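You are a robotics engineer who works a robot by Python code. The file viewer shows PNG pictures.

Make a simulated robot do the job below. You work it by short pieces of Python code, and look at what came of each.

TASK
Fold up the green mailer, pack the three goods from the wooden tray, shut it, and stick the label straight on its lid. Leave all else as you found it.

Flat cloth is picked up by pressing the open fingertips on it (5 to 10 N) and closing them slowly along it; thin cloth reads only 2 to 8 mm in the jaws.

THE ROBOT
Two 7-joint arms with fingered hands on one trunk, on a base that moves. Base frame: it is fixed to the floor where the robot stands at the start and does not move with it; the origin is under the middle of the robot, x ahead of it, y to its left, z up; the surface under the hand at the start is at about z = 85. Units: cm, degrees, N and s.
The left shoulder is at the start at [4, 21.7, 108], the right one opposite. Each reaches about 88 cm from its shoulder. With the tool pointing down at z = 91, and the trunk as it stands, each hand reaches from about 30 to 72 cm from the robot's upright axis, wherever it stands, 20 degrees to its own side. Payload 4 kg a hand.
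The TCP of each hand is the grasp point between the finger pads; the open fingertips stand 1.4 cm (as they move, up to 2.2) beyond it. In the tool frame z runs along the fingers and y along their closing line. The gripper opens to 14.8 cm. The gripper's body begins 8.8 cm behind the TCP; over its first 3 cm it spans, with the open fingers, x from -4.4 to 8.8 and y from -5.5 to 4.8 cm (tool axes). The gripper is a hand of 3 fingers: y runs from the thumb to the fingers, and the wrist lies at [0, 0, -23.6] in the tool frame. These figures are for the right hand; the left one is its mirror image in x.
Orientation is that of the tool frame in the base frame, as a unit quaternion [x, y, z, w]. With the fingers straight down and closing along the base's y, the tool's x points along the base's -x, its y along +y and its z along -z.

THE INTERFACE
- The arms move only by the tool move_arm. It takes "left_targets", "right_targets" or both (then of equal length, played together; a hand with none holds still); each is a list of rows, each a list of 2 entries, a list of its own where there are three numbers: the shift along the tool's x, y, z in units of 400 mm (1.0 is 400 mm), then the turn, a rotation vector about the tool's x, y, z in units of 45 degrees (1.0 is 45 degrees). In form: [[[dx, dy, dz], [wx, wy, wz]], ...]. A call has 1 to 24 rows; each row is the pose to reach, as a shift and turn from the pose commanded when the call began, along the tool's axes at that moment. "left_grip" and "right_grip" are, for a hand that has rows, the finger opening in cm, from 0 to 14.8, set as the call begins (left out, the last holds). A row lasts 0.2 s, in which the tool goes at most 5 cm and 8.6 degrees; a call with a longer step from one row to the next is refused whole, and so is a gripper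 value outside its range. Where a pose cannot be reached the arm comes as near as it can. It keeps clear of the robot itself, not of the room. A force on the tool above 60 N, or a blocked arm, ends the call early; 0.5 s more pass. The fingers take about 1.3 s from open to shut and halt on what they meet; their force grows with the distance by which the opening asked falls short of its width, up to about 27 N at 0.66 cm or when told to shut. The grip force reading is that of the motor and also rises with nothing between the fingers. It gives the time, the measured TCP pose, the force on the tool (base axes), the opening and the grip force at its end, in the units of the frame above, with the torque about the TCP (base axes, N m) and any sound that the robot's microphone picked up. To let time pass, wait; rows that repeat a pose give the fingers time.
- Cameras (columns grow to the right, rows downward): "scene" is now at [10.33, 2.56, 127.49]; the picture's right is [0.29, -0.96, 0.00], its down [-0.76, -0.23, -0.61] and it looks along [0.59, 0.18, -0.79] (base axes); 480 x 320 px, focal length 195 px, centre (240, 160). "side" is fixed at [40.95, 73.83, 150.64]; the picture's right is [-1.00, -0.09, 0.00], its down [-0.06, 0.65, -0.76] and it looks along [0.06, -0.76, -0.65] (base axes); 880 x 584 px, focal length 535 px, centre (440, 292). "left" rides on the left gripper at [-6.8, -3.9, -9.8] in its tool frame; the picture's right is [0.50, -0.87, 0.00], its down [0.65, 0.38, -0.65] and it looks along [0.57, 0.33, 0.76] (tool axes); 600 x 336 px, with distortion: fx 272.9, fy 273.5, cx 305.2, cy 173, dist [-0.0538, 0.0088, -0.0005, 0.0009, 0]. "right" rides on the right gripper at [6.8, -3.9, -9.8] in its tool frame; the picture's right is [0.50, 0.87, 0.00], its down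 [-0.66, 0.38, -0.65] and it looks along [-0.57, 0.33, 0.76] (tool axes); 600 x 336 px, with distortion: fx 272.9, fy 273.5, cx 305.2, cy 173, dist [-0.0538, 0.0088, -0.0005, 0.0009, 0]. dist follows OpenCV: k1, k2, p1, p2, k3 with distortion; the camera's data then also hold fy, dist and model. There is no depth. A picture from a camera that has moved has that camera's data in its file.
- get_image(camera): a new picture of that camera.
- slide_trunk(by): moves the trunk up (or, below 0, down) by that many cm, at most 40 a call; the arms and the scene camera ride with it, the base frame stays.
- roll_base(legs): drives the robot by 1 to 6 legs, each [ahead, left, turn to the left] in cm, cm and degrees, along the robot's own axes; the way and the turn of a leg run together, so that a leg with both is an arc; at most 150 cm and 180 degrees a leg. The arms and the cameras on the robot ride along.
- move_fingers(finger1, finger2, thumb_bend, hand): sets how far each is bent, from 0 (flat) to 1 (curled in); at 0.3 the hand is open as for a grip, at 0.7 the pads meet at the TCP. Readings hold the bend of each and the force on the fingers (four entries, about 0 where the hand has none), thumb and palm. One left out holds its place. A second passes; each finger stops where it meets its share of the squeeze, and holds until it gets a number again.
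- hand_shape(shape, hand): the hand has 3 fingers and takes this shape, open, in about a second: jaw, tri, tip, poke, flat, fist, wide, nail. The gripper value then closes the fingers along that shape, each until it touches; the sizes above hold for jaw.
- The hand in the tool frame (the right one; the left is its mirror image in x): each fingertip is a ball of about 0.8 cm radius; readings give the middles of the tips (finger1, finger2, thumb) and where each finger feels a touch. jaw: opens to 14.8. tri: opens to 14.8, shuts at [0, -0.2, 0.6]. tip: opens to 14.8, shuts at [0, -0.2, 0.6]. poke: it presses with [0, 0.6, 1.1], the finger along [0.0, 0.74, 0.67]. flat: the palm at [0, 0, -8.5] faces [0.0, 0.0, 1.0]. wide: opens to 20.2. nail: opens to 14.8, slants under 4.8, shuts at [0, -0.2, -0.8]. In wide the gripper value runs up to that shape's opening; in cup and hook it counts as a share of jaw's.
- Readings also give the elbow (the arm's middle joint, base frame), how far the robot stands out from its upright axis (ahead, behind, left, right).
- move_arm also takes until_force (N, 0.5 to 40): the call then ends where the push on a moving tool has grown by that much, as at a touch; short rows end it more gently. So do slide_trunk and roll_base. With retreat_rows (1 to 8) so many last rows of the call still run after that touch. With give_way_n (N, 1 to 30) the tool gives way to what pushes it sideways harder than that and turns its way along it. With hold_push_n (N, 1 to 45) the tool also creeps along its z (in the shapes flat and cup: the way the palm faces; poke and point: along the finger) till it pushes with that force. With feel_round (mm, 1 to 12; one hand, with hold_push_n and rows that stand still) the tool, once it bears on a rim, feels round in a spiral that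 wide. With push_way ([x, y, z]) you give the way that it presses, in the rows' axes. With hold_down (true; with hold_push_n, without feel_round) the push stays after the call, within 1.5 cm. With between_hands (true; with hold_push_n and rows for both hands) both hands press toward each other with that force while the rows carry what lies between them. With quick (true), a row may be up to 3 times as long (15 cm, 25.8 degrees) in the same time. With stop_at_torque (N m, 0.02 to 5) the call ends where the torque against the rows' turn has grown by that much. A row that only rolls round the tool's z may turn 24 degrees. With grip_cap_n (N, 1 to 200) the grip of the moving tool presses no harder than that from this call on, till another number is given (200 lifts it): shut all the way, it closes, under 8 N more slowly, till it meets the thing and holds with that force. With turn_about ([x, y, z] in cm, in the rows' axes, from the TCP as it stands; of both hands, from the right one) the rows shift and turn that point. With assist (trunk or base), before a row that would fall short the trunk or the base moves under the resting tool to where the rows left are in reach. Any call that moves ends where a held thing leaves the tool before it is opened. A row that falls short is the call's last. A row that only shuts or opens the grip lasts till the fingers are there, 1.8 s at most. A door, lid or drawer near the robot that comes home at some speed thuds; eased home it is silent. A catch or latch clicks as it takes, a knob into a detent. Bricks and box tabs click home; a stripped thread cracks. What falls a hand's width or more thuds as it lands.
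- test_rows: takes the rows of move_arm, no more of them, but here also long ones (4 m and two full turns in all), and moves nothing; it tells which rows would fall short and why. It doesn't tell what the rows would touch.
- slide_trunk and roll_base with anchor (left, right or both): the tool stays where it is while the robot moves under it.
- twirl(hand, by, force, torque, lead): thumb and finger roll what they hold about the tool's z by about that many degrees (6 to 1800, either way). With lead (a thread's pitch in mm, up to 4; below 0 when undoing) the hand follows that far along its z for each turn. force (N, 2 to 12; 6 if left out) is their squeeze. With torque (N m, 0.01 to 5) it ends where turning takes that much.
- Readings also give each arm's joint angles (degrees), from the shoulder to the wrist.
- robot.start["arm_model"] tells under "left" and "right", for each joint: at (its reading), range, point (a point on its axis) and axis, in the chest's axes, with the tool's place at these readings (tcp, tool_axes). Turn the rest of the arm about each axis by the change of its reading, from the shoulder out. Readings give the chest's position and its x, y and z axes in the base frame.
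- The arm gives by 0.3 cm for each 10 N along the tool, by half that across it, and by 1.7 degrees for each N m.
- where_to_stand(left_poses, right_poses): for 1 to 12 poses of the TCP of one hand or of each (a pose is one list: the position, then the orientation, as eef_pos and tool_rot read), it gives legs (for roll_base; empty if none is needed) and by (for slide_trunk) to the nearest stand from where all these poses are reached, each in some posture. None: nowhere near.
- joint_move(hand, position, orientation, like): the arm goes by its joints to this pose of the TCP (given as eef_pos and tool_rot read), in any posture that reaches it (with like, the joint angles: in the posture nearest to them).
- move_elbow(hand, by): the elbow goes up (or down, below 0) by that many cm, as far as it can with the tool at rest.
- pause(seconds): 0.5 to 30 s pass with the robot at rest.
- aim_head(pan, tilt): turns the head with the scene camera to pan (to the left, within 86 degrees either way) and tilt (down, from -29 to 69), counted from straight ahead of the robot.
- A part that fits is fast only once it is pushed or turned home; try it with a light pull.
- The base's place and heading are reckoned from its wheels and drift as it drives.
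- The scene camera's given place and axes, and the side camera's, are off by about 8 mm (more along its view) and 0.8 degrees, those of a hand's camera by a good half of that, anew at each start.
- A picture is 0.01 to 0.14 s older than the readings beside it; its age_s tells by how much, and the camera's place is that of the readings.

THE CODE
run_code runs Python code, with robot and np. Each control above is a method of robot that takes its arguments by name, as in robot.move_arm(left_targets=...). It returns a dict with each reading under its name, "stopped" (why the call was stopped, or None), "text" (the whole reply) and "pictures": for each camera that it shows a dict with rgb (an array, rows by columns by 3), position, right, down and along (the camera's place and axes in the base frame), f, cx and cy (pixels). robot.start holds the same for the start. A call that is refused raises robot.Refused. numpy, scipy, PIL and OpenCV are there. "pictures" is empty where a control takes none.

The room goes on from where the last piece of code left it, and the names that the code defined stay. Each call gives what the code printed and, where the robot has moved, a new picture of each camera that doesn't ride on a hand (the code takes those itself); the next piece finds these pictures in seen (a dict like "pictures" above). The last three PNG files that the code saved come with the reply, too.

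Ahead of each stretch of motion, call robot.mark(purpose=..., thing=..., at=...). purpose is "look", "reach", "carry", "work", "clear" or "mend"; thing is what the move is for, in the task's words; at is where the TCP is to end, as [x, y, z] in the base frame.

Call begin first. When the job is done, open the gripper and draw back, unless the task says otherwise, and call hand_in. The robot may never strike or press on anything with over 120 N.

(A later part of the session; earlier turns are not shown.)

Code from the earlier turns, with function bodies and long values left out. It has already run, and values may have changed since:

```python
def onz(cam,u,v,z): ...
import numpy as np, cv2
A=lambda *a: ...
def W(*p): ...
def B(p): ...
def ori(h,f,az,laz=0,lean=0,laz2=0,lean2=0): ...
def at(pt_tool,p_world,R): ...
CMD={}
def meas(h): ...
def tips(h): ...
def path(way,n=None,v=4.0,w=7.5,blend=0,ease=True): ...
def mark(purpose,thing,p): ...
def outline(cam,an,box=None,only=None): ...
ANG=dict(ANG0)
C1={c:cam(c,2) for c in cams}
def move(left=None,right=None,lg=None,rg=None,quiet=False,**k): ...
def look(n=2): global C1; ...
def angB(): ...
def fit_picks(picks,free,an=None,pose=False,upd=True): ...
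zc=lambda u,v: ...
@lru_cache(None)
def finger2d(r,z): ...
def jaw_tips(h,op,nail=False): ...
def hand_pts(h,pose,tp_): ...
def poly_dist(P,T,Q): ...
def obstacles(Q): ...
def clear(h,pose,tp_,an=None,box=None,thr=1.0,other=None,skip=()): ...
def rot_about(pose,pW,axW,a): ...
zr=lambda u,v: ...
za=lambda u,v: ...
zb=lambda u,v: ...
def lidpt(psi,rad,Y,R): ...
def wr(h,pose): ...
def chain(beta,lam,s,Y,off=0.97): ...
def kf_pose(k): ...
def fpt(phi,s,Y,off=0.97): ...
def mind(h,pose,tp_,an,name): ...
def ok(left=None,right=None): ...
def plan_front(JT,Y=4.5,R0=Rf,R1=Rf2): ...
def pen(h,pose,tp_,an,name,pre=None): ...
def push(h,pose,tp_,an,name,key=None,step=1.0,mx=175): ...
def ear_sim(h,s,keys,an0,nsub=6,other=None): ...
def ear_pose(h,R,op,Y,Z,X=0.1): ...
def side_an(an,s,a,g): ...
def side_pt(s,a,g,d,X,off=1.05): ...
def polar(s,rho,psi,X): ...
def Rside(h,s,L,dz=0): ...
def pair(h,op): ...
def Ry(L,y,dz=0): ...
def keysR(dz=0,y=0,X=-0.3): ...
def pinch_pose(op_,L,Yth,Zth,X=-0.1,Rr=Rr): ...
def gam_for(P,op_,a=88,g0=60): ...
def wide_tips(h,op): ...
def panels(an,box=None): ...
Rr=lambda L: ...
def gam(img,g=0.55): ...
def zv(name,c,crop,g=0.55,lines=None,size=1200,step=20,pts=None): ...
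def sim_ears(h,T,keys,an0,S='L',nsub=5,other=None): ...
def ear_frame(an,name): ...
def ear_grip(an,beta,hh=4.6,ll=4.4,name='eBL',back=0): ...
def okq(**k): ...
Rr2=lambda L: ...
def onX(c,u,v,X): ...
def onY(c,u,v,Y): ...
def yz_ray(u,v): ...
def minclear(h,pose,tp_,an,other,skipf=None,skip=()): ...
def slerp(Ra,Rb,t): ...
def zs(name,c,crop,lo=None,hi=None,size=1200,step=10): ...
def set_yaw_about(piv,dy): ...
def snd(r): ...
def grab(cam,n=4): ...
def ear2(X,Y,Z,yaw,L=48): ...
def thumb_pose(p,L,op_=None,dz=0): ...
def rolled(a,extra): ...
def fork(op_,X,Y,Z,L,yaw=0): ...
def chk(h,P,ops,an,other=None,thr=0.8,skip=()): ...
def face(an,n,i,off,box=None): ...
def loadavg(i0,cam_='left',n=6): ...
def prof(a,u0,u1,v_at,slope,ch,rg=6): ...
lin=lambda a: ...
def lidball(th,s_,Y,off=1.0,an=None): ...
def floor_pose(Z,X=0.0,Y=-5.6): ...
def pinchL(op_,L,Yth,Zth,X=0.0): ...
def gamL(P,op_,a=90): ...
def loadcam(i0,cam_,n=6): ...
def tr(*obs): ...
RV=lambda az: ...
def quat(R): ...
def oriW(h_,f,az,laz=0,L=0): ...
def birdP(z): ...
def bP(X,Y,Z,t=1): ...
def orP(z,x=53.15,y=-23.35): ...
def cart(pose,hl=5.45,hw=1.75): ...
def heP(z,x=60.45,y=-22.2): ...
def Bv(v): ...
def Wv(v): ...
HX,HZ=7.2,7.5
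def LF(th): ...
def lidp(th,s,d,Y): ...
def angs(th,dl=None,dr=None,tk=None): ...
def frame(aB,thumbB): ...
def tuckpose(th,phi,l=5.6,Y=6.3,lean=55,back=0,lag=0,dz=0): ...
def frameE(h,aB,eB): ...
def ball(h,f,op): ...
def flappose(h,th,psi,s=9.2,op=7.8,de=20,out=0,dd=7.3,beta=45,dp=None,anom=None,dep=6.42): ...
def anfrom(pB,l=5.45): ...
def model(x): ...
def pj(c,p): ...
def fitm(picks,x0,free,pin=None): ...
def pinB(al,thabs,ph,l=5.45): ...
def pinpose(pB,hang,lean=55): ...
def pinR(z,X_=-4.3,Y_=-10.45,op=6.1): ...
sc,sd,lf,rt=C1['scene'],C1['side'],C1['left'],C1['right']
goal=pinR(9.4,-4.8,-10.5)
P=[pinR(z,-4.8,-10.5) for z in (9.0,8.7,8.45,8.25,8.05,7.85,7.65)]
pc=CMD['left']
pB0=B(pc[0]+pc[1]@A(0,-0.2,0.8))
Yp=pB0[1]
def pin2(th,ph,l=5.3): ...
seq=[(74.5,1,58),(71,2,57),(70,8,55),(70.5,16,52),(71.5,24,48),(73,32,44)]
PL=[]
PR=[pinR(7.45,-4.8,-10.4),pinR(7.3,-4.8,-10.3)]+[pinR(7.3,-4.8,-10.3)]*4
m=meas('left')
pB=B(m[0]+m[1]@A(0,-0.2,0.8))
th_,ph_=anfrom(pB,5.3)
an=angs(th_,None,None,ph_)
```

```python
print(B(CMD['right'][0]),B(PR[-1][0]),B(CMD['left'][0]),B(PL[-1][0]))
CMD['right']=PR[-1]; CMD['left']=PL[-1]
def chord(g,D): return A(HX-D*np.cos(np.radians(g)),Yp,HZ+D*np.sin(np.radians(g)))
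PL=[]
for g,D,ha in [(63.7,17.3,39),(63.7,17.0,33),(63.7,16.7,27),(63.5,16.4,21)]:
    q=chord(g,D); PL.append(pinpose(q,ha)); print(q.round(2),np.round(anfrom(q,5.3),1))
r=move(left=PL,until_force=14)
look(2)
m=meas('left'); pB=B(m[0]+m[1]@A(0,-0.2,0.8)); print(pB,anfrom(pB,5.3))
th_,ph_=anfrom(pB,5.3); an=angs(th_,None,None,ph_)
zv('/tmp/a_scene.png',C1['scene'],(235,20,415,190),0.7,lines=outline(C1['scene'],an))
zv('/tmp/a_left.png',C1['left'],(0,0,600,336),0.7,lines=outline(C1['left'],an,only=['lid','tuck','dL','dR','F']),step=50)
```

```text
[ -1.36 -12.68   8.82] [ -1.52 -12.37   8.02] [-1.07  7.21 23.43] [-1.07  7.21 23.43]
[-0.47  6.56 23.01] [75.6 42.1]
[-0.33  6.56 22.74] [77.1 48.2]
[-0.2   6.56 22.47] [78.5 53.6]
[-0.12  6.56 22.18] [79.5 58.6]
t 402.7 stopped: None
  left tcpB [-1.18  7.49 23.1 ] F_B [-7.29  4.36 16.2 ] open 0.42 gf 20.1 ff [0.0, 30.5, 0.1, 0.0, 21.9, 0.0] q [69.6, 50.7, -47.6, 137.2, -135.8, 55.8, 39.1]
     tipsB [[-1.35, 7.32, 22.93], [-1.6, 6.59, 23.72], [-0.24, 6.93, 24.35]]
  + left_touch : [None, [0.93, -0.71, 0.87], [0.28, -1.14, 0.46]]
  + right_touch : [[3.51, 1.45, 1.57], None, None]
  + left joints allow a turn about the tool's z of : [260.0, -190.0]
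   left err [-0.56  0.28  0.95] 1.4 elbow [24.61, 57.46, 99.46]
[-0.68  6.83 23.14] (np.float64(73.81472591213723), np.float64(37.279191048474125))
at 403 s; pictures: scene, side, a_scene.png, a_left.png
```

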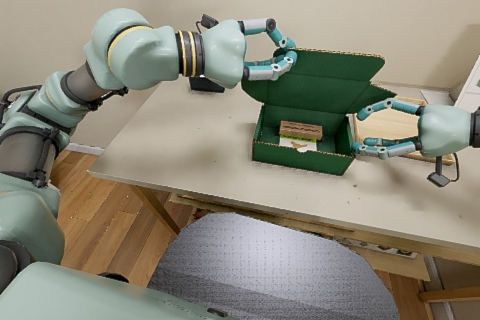

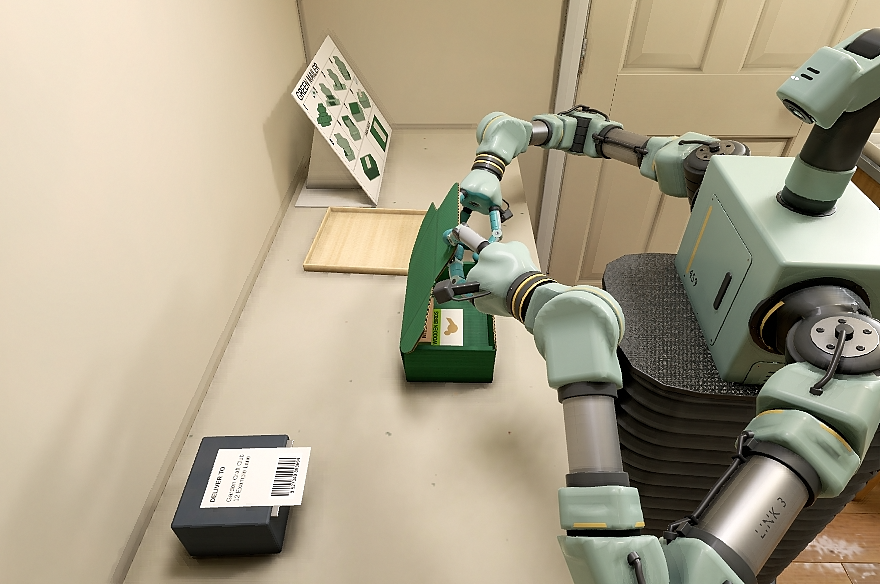

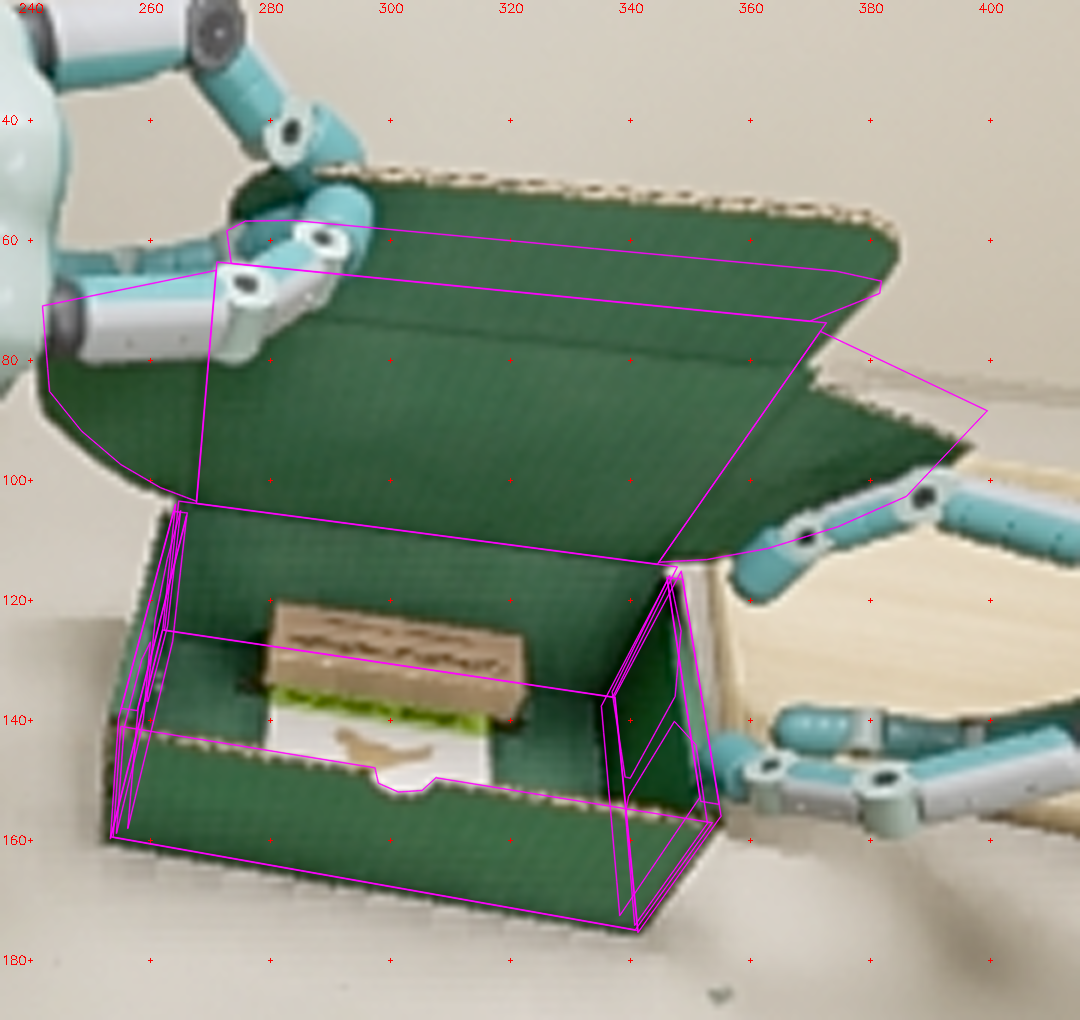

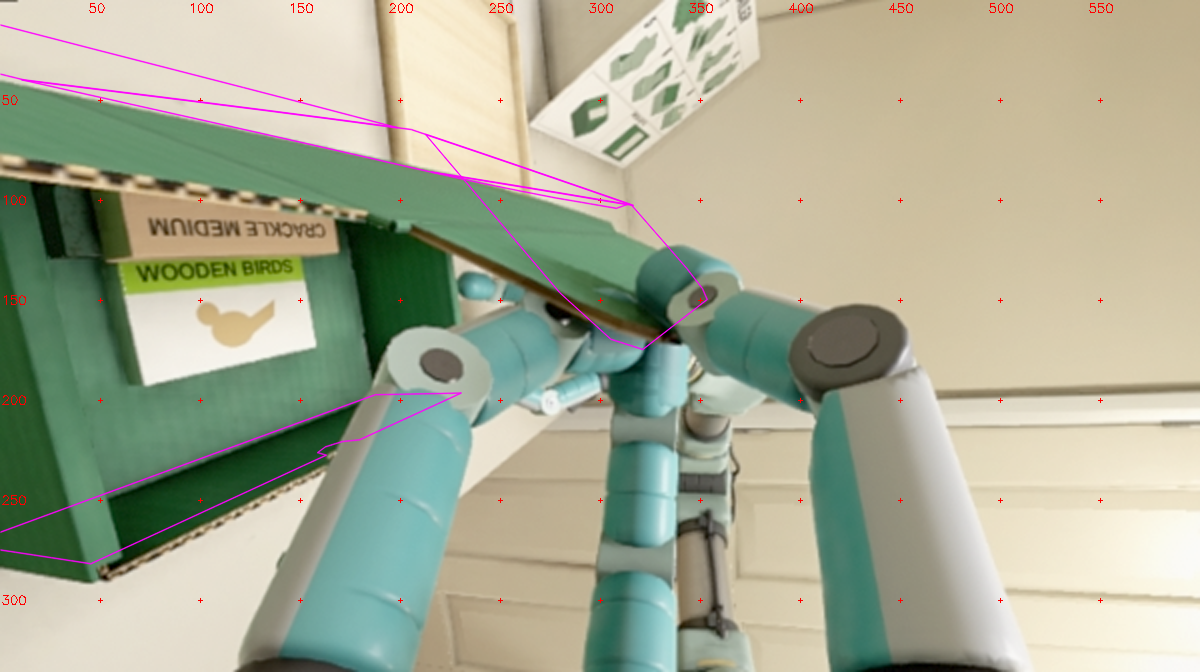

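```python
look(3)
zv('/tmp/a_side.png',C1['side'],(385,170,505,390),0.6,step=10,lines=outline(C1['side'],angs(65.5,None,None,7),only=['lid','tuck','dL','dR']))
zv('/tmp/a_right.png',C1['right'],(150,0,500,336),0.7,lines=outline(C1['right'],angs(65.5,None,None,7),only=['lid','tuck','dL','dR']),step=20)
zv('/tmp/a_left.png',C1['left'],(100,60,420,240),0.7,lines=outline(C1['left'],angs(65.5,None,None,7),only=['lid','tuck','dL','dR']),step=20)
print(r['text'])
```

```text
t: 402.7
left_eef_pos: [43.31, 14.79, 108.1]
left_tool_rot: [-0.34, 0.691, -0.63, 0.104]
left_ft_force: [-7.5, 4.0, 16.2]
left_moment: [-0.08, -0.16, -0.21]
left_opening: 0.42
left_gripper_force: 20.1
left_shape: wide
left_bend: [0.74, 0.71, 0.68]
left_finger forces: [0.0, 30.5, 0.1, 0.0, 21.9, 0.0]
left_fingertips: [[0.19, 0.22, 0.08], [1.01, -0.43, 0.41], [-0.05, -1.49, 0.73]]
left_touch: [-, [0.93, -0.71, 0.87], [0.28, -1.14, 0.46]]
left_joint angles: [69.6, 50.7, -47.6, 137.2, -135.8, 55.8, 39.1]
left_elbow: [24.61, 57.46, 99.46]
right_eef_pos: [44.07, -5.23, 93.98]
right_tool_rot: [-0.097, 0.879, 0.416, 0.213]
right_ft_force: [0.4, -1.3, 13.9]
right_moment: [0.32, 0.47, 0.01]
right_opening: 6.14
right_gripper_force: 0.1
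right_shape: wide
right_bend: [0.54, 0.54, 0.53]
right_finger forces: [14.7, 0.0, 0.0, 0.0, 0.0, 0.1]
right_fingertips: [[3.32, 1.96, 0.56], [-3.28, 1.92, 0.73], [0.01, -3.85, 0.58]]
right_touch: [[3.51, 1.45, 1.57], -, -]
right_joint angles: [67.1, 61.4, -57.5, 119.0, -94.0, 61.1, 111.3]
right_elbow: [19.14, -43.22, 100.21]
left joints allow a turn about the tool's z of: [260.0, -190.0]
trunk travel left (down, up): [-23.0, 27.6]
robot x, y, heading: [-3.53, 9.36, -0.5]
stands out: [52.0, 27.6, 56.2, 60.1]
chest position: [-3.74, 9.16, 106.07]
chest axes: [[1.0, -0.0031, 0.0008], [0.0031, 1.0, -0.0006], [-0.0008, 0.0006, 1.0]]
head pan, tilt: [16.7, 52.0]
at 403 s; pictures: a_side.png, a_right.png, a_left.png
```

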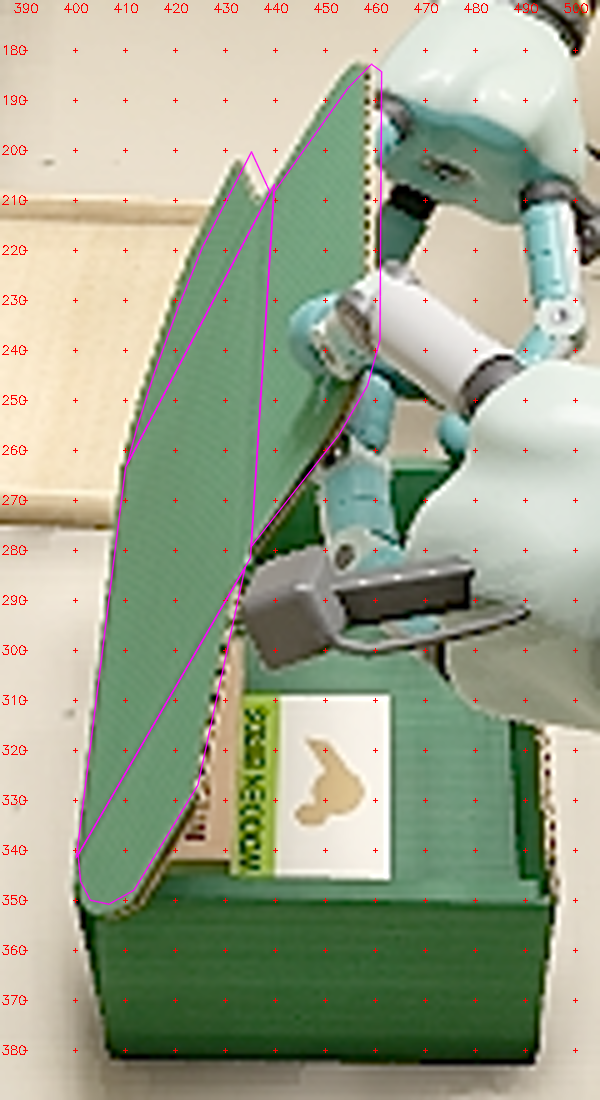

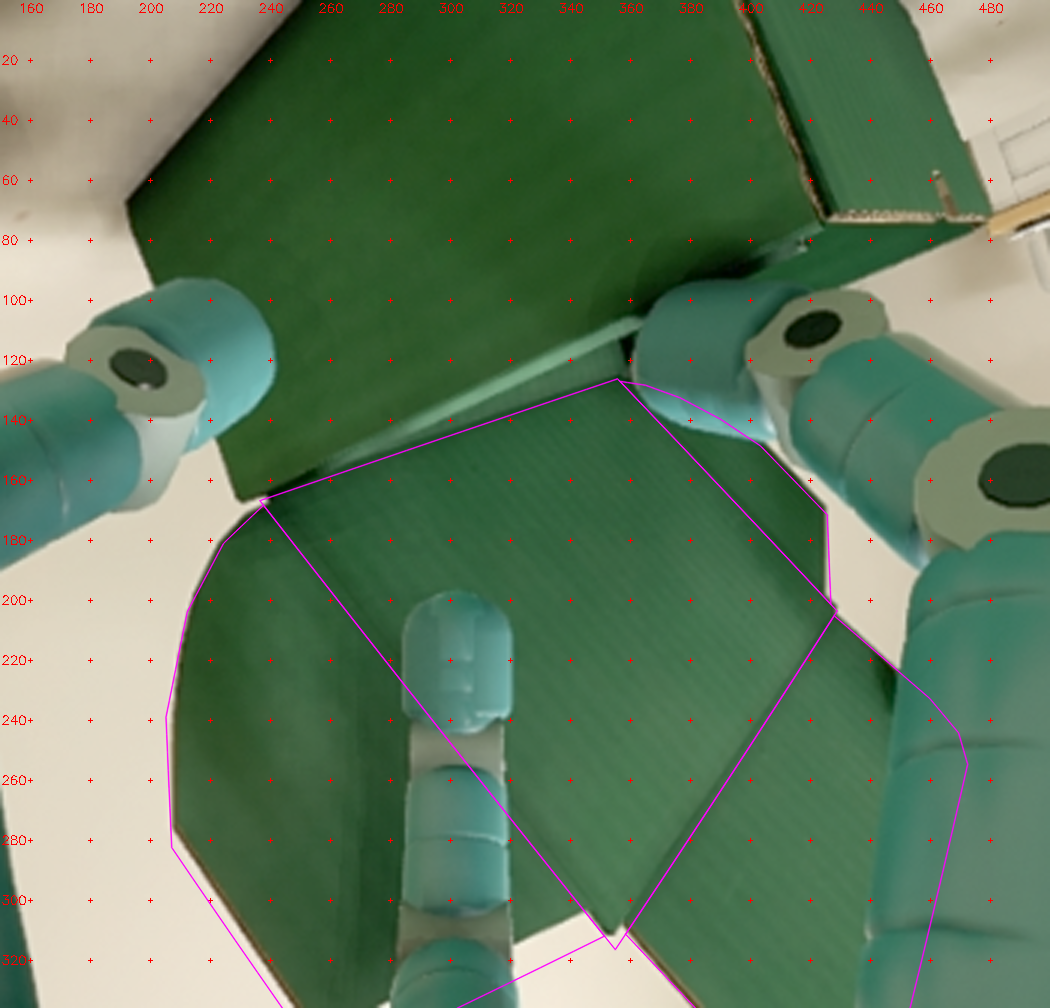

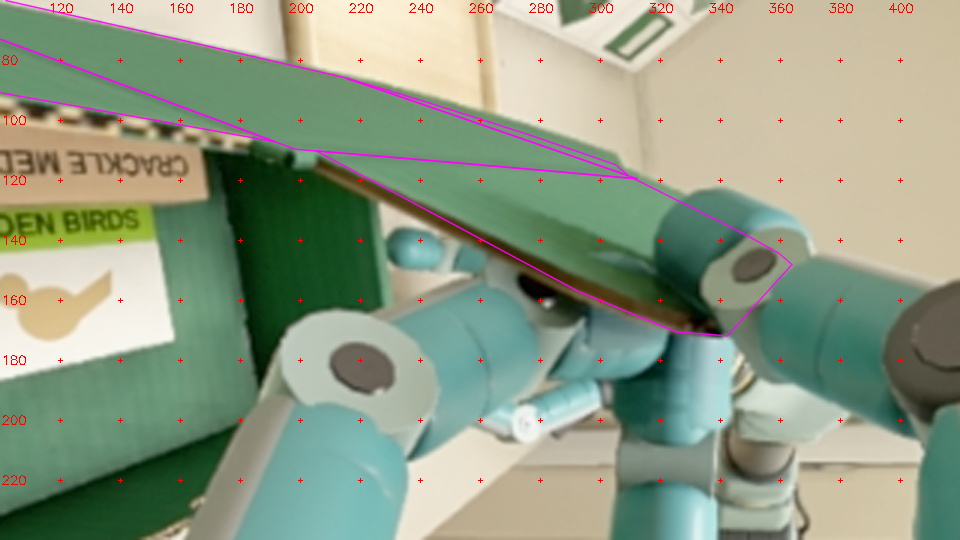

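```python
CMD['right']=PR[-1]; CMD['left']=PL[-1]
Yp+=0.25
PL=[]
for g,D,ha in [(61.5,16.5,20),(59.5,16.45,18),(57.8,16.3,16),(57.3,16.0,14)]:
    q=chord(g,D); PL.append(pinpose(q,ha)); print(q.round(2),np.round(anfrom(q,5.3),1))
print(ok(left=PL))
r=move(left=PL,lg=0,grip_cap_n=200,until_force=12)
print(r['left_fingertips'] if 'left_fingertips' in r else '')
look(2)
m=meas('left'); pB=B(np.mean(tips('left')[1:],0)); print(pB,anfrom(pB,5.3))
th_,ph_=anfrom(pB,5.3); an=angs(th_,None,None,ph_)
zv('/tmp/a_side.png',C1['side'],(385,170,505,390),0.6,step=10,lines=outline(C1['side'],an,only=['lid','tuck','dL','dR','F']))
zv('/tmp/a_scene.png',C1['scene'],(235,20,415,190),0.7,lines=outline(C1['scene'],an))
zv('/tmp/a_left.png',C1['left'],(0,0,600,336),0.7,lines=outline(C1['left'],an,only=['lid','tuck','dL','dR','F']),step=50)
```

```text
[-0.67  6.81 22.  ] [77.1 56.9]
[-1.15  6.81 21.67] [75.3 57.8]
[-1.49  6.81 21.29] [74.2 60.1]
[-1.44  6.81 20.96] [74.7 64.7]
OK
t 404.2 stopped: None
  left tcpB [-2.8   7.44 21.95] F_B [-9.69  2.48 19.6 ] open 0.41 gf 26.6 ff [0.3, 42.5, 0.0, 0.0, 27.7, 0.0] q [65.1, 52.4, -48.3, 141.8, -144.7, 51.5, 40.2]
     tipsB [[-3.09, 7.19, 22.15], [-3.31, 6.48, 22.73], [-2.05, 6.87, 23.31]]
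  + left_touch : [None, [0.96, -0.75, 0.84], [0.26, -1.18, 0.45]]
  + right_touch : [[3.5, 1.53, 1.41], None, None]
  + left joints allow a turn about the tool's z of : [240.0, -200.0]
   left err [-0.86 -0.02  1.07] 2.2 elbow [23.43, 58.42, 97.54]
[[0.41, -0.13, 0.03], [1.09, -0.65, 0.43], [-0.05, -1.49, 0.73]]
[-2.68  6.68 23.02] (np.float64(57.52275666164441), np.float64(0.0))
at 404 s; pictures: scene, side, a_side.png, a_scene.png, a_left.png
```

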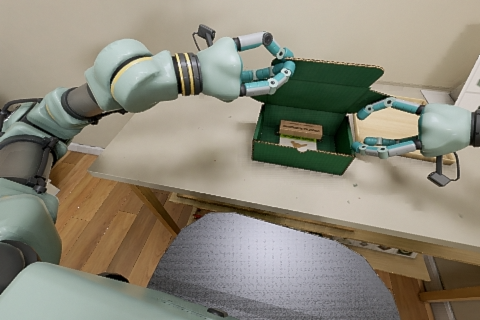

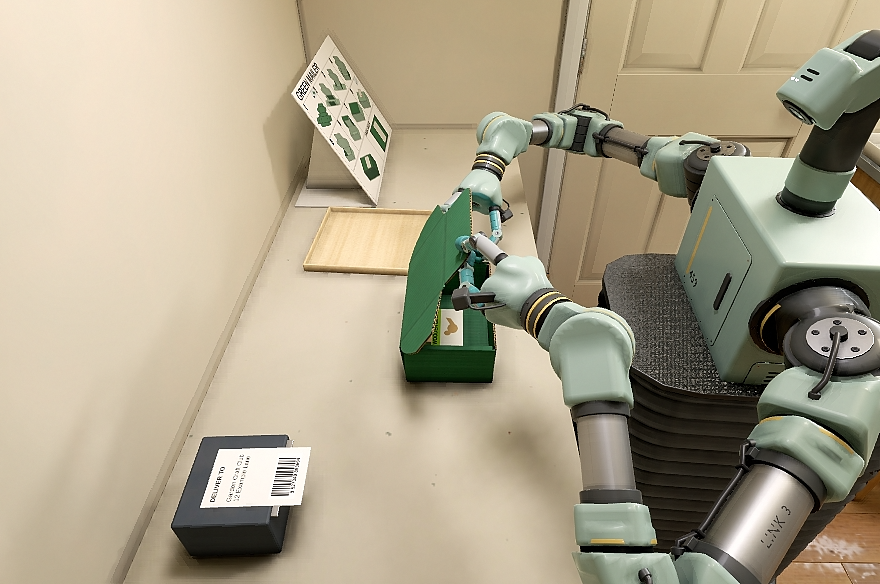

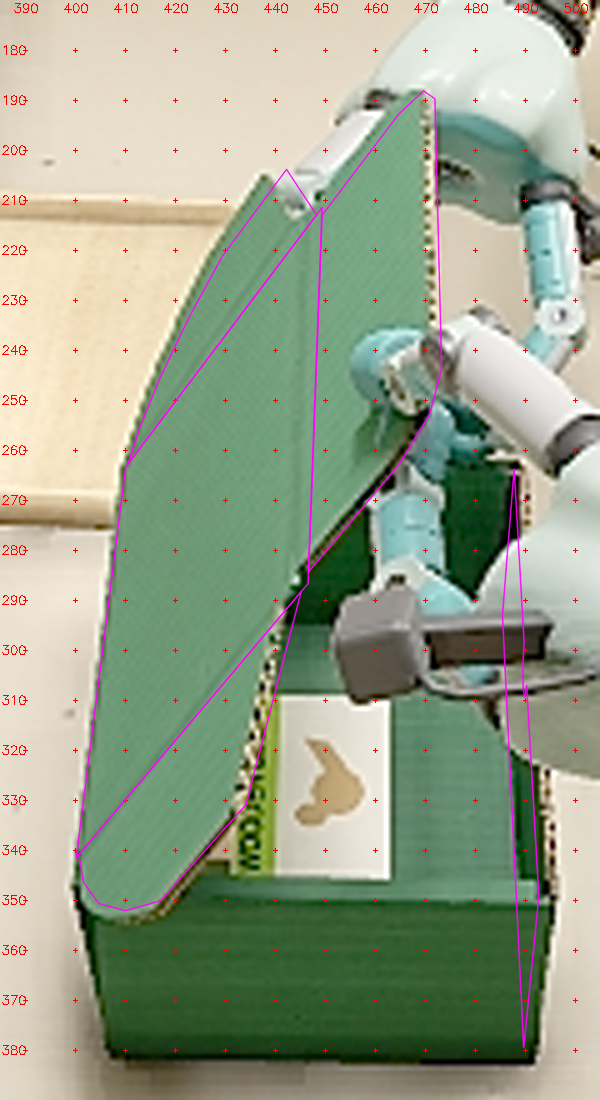

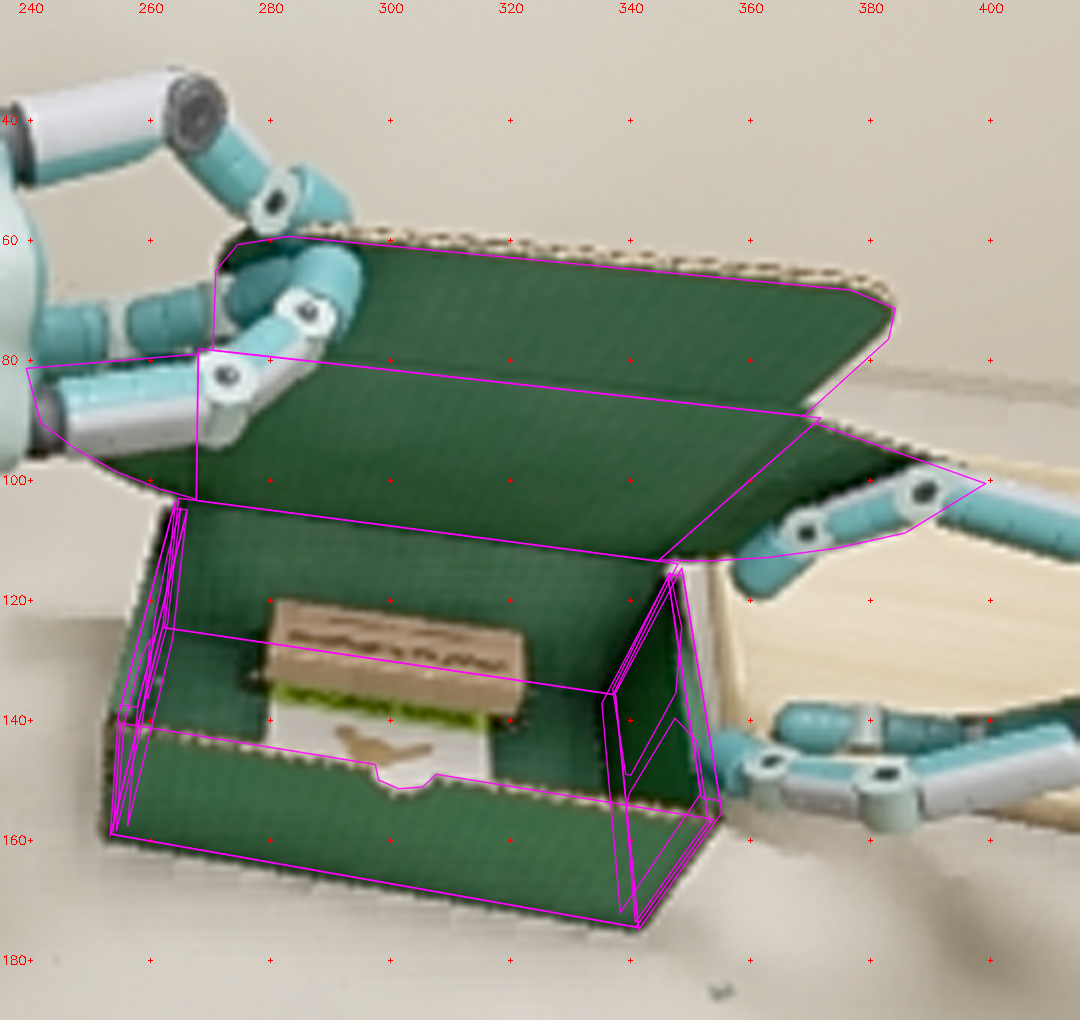

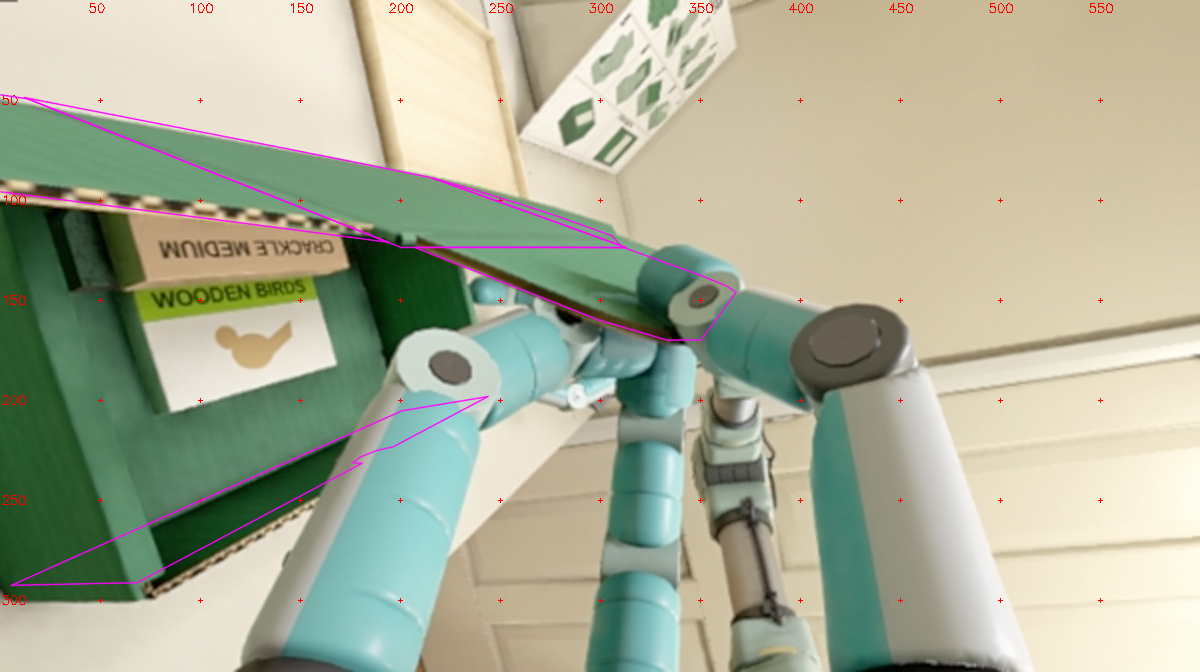

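```python
print(r['text'])
m=meas('left'); F=A(*r['left_ft_force']); M=A(*r['left_moment'])*100
for nm,pt in (('thumb',A(0.26,-1.18,0.45)),('f2',A(0.96,-0.75,0.84))):
    print(nm,B(m[0]+m[1]@pt).round(2))
pin=m[0]+m[1]@A(0.61,-0.96,0.65)
for nm,pB in (('pin',B(pin)),('crease',lidp(59,13,0,6.7)),('hinge',lidp(59,0,0,6.7))):
    print(nm,pB.round(2),Bv(M+np.cross(m[0]-W(*pB),F)).round(1))
print(Bv(F))
zv('/tmp/a_right.png',C1['right'],(150,0,560,336),0.7,lines=outline(C1['right'],angs(59,None,None,3),only=['lid','tuck','dL','dR']),step=20)
zv('/tmp/a_left.png',C1['left'],(180,90,400,230),0.6,step=20)
zv('/tmp/a_side.png',C1['side'],(430,215,510,315),0.6,step=10)
```

```text
t: 404.2
left_eef_pos: [41.69, 14.66, 106.95]
left_tool_rot: [-0.294, 0.686, -0.649, 0.149]
left_ft_force: [-9.8, 2.0, 19.6]
left_moment: [0.02, -0.25, -0.25]
left_opening: 0.41
left_gripper_force: 26.6
left_shape: wide
left_bend: [0.76, 0.71, 0.68]
left_finger forces: [0.3, 42.5, 0.0, 0.0, 27.7, 0.0]
left_fingertips: [[0.41, -0.13, 0.03], [1.09, -0.65, 0.43], [-0.05, -1.49, 0.73]]
left_touch: [-, [0.96, -0.75, 0.84], [0.26, -1.18, 0.45]]
left_joint angles: [65.1, 52.4, -48.3, 141.8, -144.7, 51.5, 40.2]
left_elbow: [23.43, 58.42, 97.54]
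right_eef_pos: [44.05, -5.23, 94.0]
right_tool_rot: [-0.097, 0.879, 0.417, 0.213]
right_ft_force: [1.6, -1.7, 15.1]
right_moment: [0.29, 0.44, 0.0]
right_opening: 6.11
right_gripper_force: 0.1
right_shape: wide
right_bend: [0.54, 0.54, 0.53]
right_finger forces: [14.6, 0.0, 0.0, 0.1, 0.1, 0.0]
right_fingertips: [[3.36, 1.91, 0.61], [-3.28, 1.92, 0.73], [0.01, -3.85, 0.58]]
right_touch: [[3.5, 1.53, 1.41], -, -]
right_joint angles: [68.4, 61.7, -59.0, 119.0, -93.4, 60.2, 111.6]
right_elbow: [18.87, -43.48, 100.04]
left joints allow a turn about the tool's z of: [240.0, -200.0]
trunk travel left (down, up): [-23.0, 27.6]
robot x, y, heading: [-3.53, 9.35, -0.5]
stands out: [51.9, 27.6, 56.8, 60.2]
chest position: [-3.67, 9.23, 105.9]
chest axes: [[1.0, -0.003, 0.0013], [0.003, 1.0, -0.0002], [-0.0013, 0.0002, 1.0]]
head pan, tilt: [16.7, 52.0]
thumb [-2.52  6.93 23.1 ]
f2 [-2.96  6.21 22.76]
pin [-2.74  6.57 22.92] [ 20.3 -14.4 -16.7]
crease [ 0.5   6.7  18.64] [  7.1   7.7 -26. ]
hinge [7.2 6.7 7.5] [-20.5  30.9 -42.6]
[-9.69  2.48 19.6 ]
at 404 s; pictures: a_right.png, a_left.png, a_side.png
```

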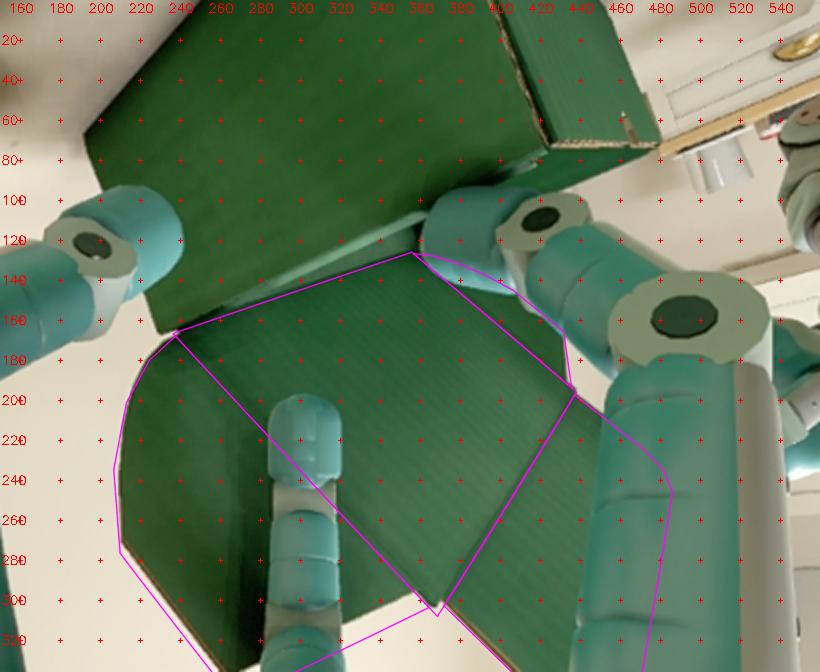

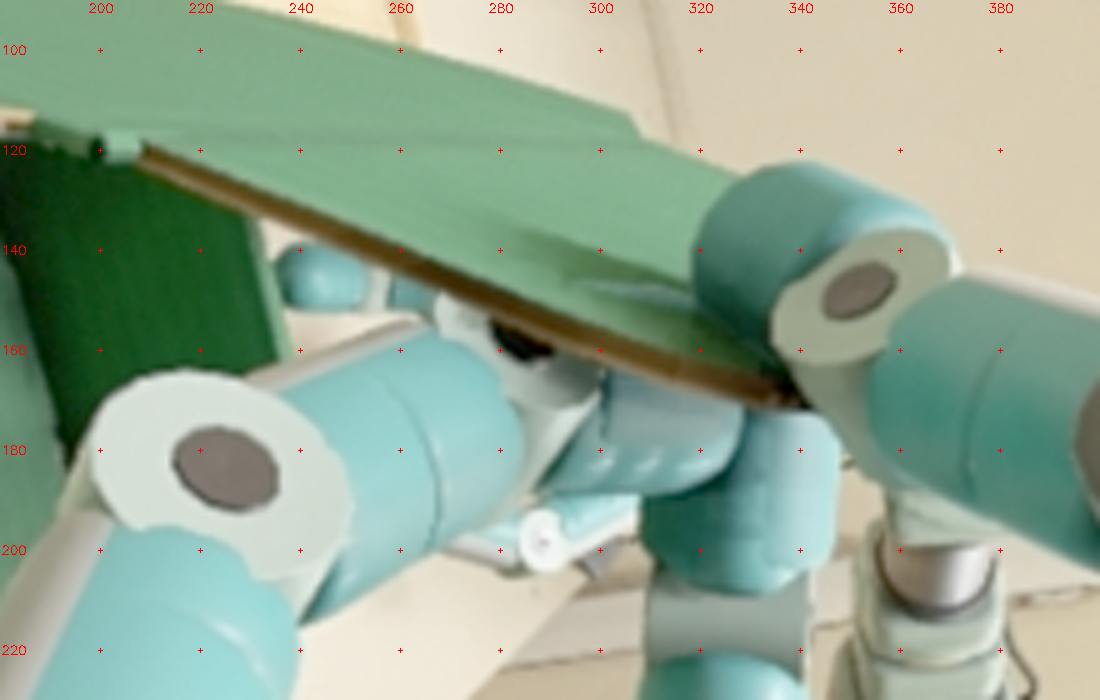

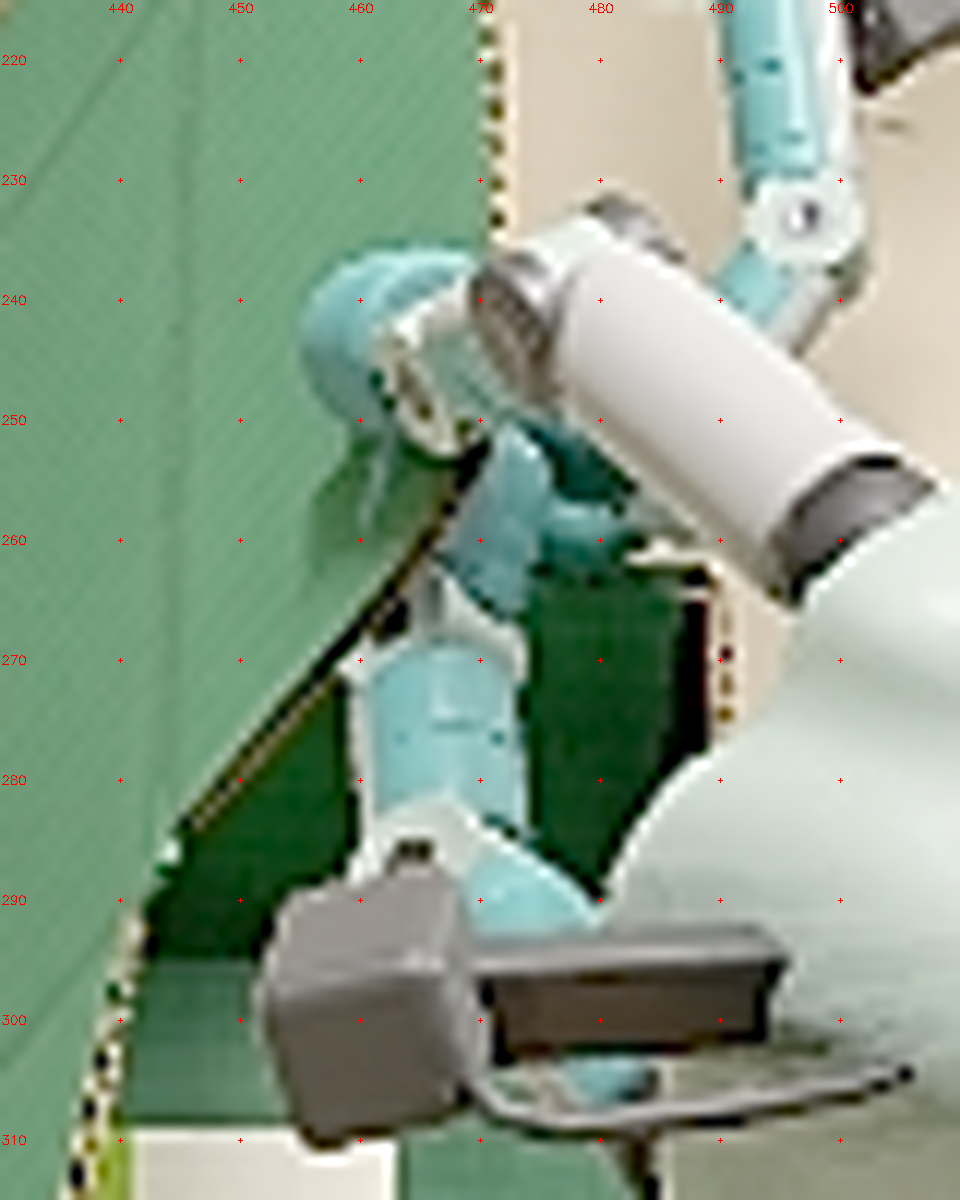

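```python
CMD['left']=PL[-1]; CMD['right']=PR[-1]
def handR(ha,lean):
    _,et,nt=LF(ha); a=np.cos(np.radians(lean))*et+np.sin(np.radians(lean))*A(0,1,0); return frame(a,-nt)
def forkpose(th,ph,lead,op=2.4,t2=5.7,Y2=6.5,lean=60,off=0.88,dz=0):
    _,et,nt=LF(th-ph); q=lidp(th,13,0,Y2)+t2*et-off*nt+A(0,0,dz)
    return at(ball('left',2,op),W(*q),handR(th-ph-lead,lean))
def tn(th,ph,p,op):
    _,et,nt=LF(th-ph); C=lidp(th,13,0,0); o=[]
    for f in range(3):
        v=B(p[0]+p[1]@ball('left',f,op))-C; o.append((round(v@et,2),round(v@nt,2),round(v[1],1)))
    return np.array(o).tolist()
for th,ph,ld,ln in [(64,2,30,58),(65,5,38,60),(68,20,44,62),(72,45,44,66),(75,65,38,68),(78,85,22,68),(80,103,8,68)]:
    p=forkpose(th,ph,ld,lean=ln); print(th,ph,B(p[0]).round(1),'wr',round(wr('left',p),1),tn(th,ph,p,2.4),clear('left',p,wide_tips('left',2.4),angs(th,0,0,ph),thr=0.7,skip=('tuck',)))
```

```text
64 2 [-1.8  7.2 23.2] wr 32.0 [[2.93, 0.98, 7.4], [5.47, 2.45, 5.6], [5.7, -0.88, 6.5]] 
65 5 [-1.5  7.3 23. ] wr 31.5 [[2.67, 0.56, 7.4], [5.04, 2.41, 5.6], [5.7, -0.88, 6.5]] 
68 20 [-1.4  7.3 22.4] wr 31.1 [[2.52, 0.22, 7.3], [4.72, 2.34, 5.7], [5.7, -0.88, 6.5]] 
72 45 [-1.3  7.3 21.2] wr 33.2 [[2.48, 0.18, 7.2], [4.75, 2.38, 5.8], [5.7, -0.88, 6.5]] f0_mid/lid 0.5 f0_dist/lid 0.6 f0_mid/dL 0.7
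75 65 [-1.   7.3 20. ] wr 35.2 [[2.59, 0.5, 7.1], [5.12, 2.47, 5.9], [5.7, -0.88, 6.5]] f0_mid/dL 0.7 f0_mid/lid 0.7
78 85 [-0.6  7.3 18.5] wr 35.9 [[3.09, 1.3, 7.1], [6.07, 2.5, 5.9], [5.7, -0.88, 6.5]] 
80 103 [ 0.1  7.3 17. ] wr 37.1 [[3.69, 1.87, 7.1], [6.87, 2.31, 5.9], [5.7, -0.88, 6.5]]
at 404 s; pictures: none, as the robot has not moved
```

```python
Yp=6.65
qa=lidp(61,13,0,Yp)+5.4*LF(59)[1]; qb=lidp(63.5,13,0,Yp)+5.4*LF(61.5)[1]
P=[at(A(0.55,-0.9,0.66),W(*qa),handR(20,56)),at(A(0.45,-0.75,0.68),W(*qb),handR(26,57))]
print([B(p[0]).round(2) for p in P],B(CMD['left'][0]))
r=move(left=P)
print(r['left_fingertips'],r['left_moment'])
```

```text
[array([-2.11,  7.5 , 22.62]), array([-1.5 ,  7.47, 23.2 ])] [-1.94  7.46 20.88]
t 405.2 stopped: None
  left tcpB [-1.54  7.57 23.28] F_B [0.41 2.18 0.5 ] open 0.36 gf 28.0 ff [0.1, 0.0, 0.0, 0.0, 26.8, 0.0] q [73.0, 51.3, -48.1, 135.4, -126.8, 56.6, 38.6]
     tipsB [[-1.78, 7.43, 23.31], [-1.99, 6.7, 23.92], [-0.61, 6.92, 24.34]]
  + left_touch : [None, None, [0.19, -1.0, 0.45]]
  + right_touch : [[3.74, 1.68, 1.53], None, None]
  + left joints allow a turn about the tool's z of : [280.0, -190.0]
   left err [-0.04  0.11  0.08] 0.5 elbow [24.82, 57.9, 100.58]
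[[0.27, 0.08, 0.0], [1.04, -0.39, 0.36], [0.03, -1.36, 0.74]] [0.08, -0.07, -0.19]
at 405 s; pictures: scene, side
```

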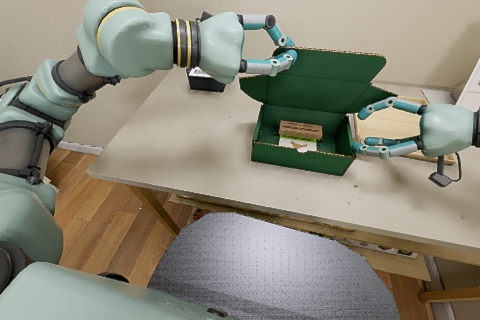

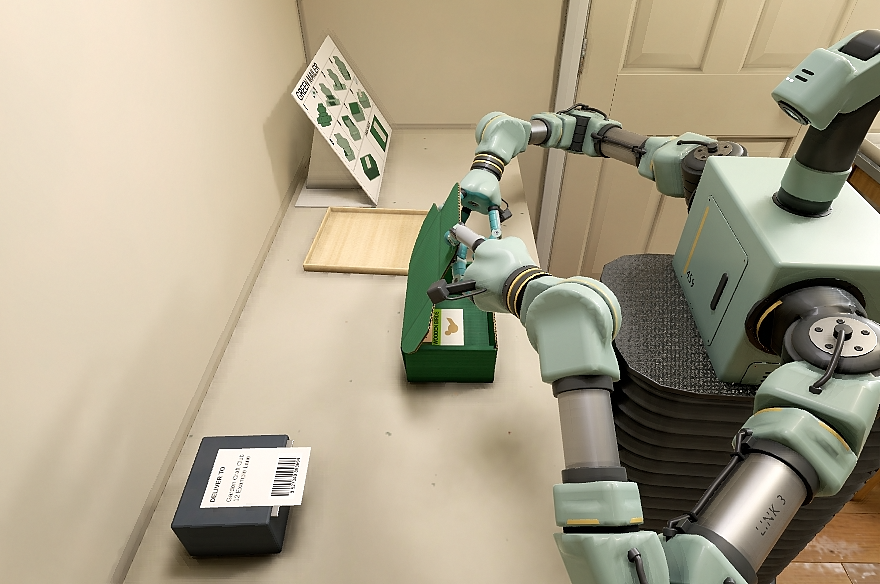

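```python
seq=[(64,2,34,57.5),(64,2,35,58),(65,6,38,59),(66,12,40,60),(67.5,19,41,61),(69,27,41,62.5),(70.5,35,41,64)]
P=[forkpose(th,ph,ld,lean=ln,t2=5.6,dz=-0.1*min(1,i/3)) for i,(th,ph,ld,ln) in enumerate(seq)]
print(ok(left=P))
r=move(left=P,lg=2.4,until_force=15)
print(r['left_fingertips'],r['left_moment'])
look(2)
an=angs(70.5,0,0,35)
zv('/tmp/a_side.png',C1['side'],(385,170,505,390),0.6,step=10,lines=outline(C1['side'],an,only=['lid','tuck','dL','dR','F']))
zv('/tmp/a_scene.png',C1['scene'],(235,20,415,190),0.7,lines=outline(C1['scene'],an))
zv('/tmp/a_left.png',C1['left'],(0,0,600,336),0.7,lines=outline(C1['left'],an,only=['lid','tuck','dL','dR','F']),step=50)
```

```text
OK
t 408.3 stopped: None
  left tcpB [-1.41  7.23 21.77] F_B [-0.52 -0.47 -0.2 ] open 2.38 gf 1.0 ff [5.9, 0.0, 0.0, 0.1, 4.8, 0.1] q [59.2, 54.6, -50.5, 134.9, -134.6, 26.3, 20.7]
     tipsB [[-0.47, 7.32, 20.74], [-2.43, 6.17, 20.79], [-1.4, 6.66, 23.92]]
  + left_touch : [[-2.76, 1.42, -0.64], None, [0.43, -2.0, 0.04]]
  + right_touch : [[3.71, 1.67, 1.68], None, None]
  + left joints allow a turn about the tool's z of : [230.0, -240.0]
   left err [-0.03 -0.05  0.17] 0.4 elbow [21.62, 58.78, 95.7]
[[-0.79, 1.11, 0.29], [1.46, 0.89, 0.46], [0.07, -2.14, 0.61]] [-0.1, 0.24, 0.11]
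at 408 s; pictures: scene, side, a_side.png, a_scene.png, a_left.png
```

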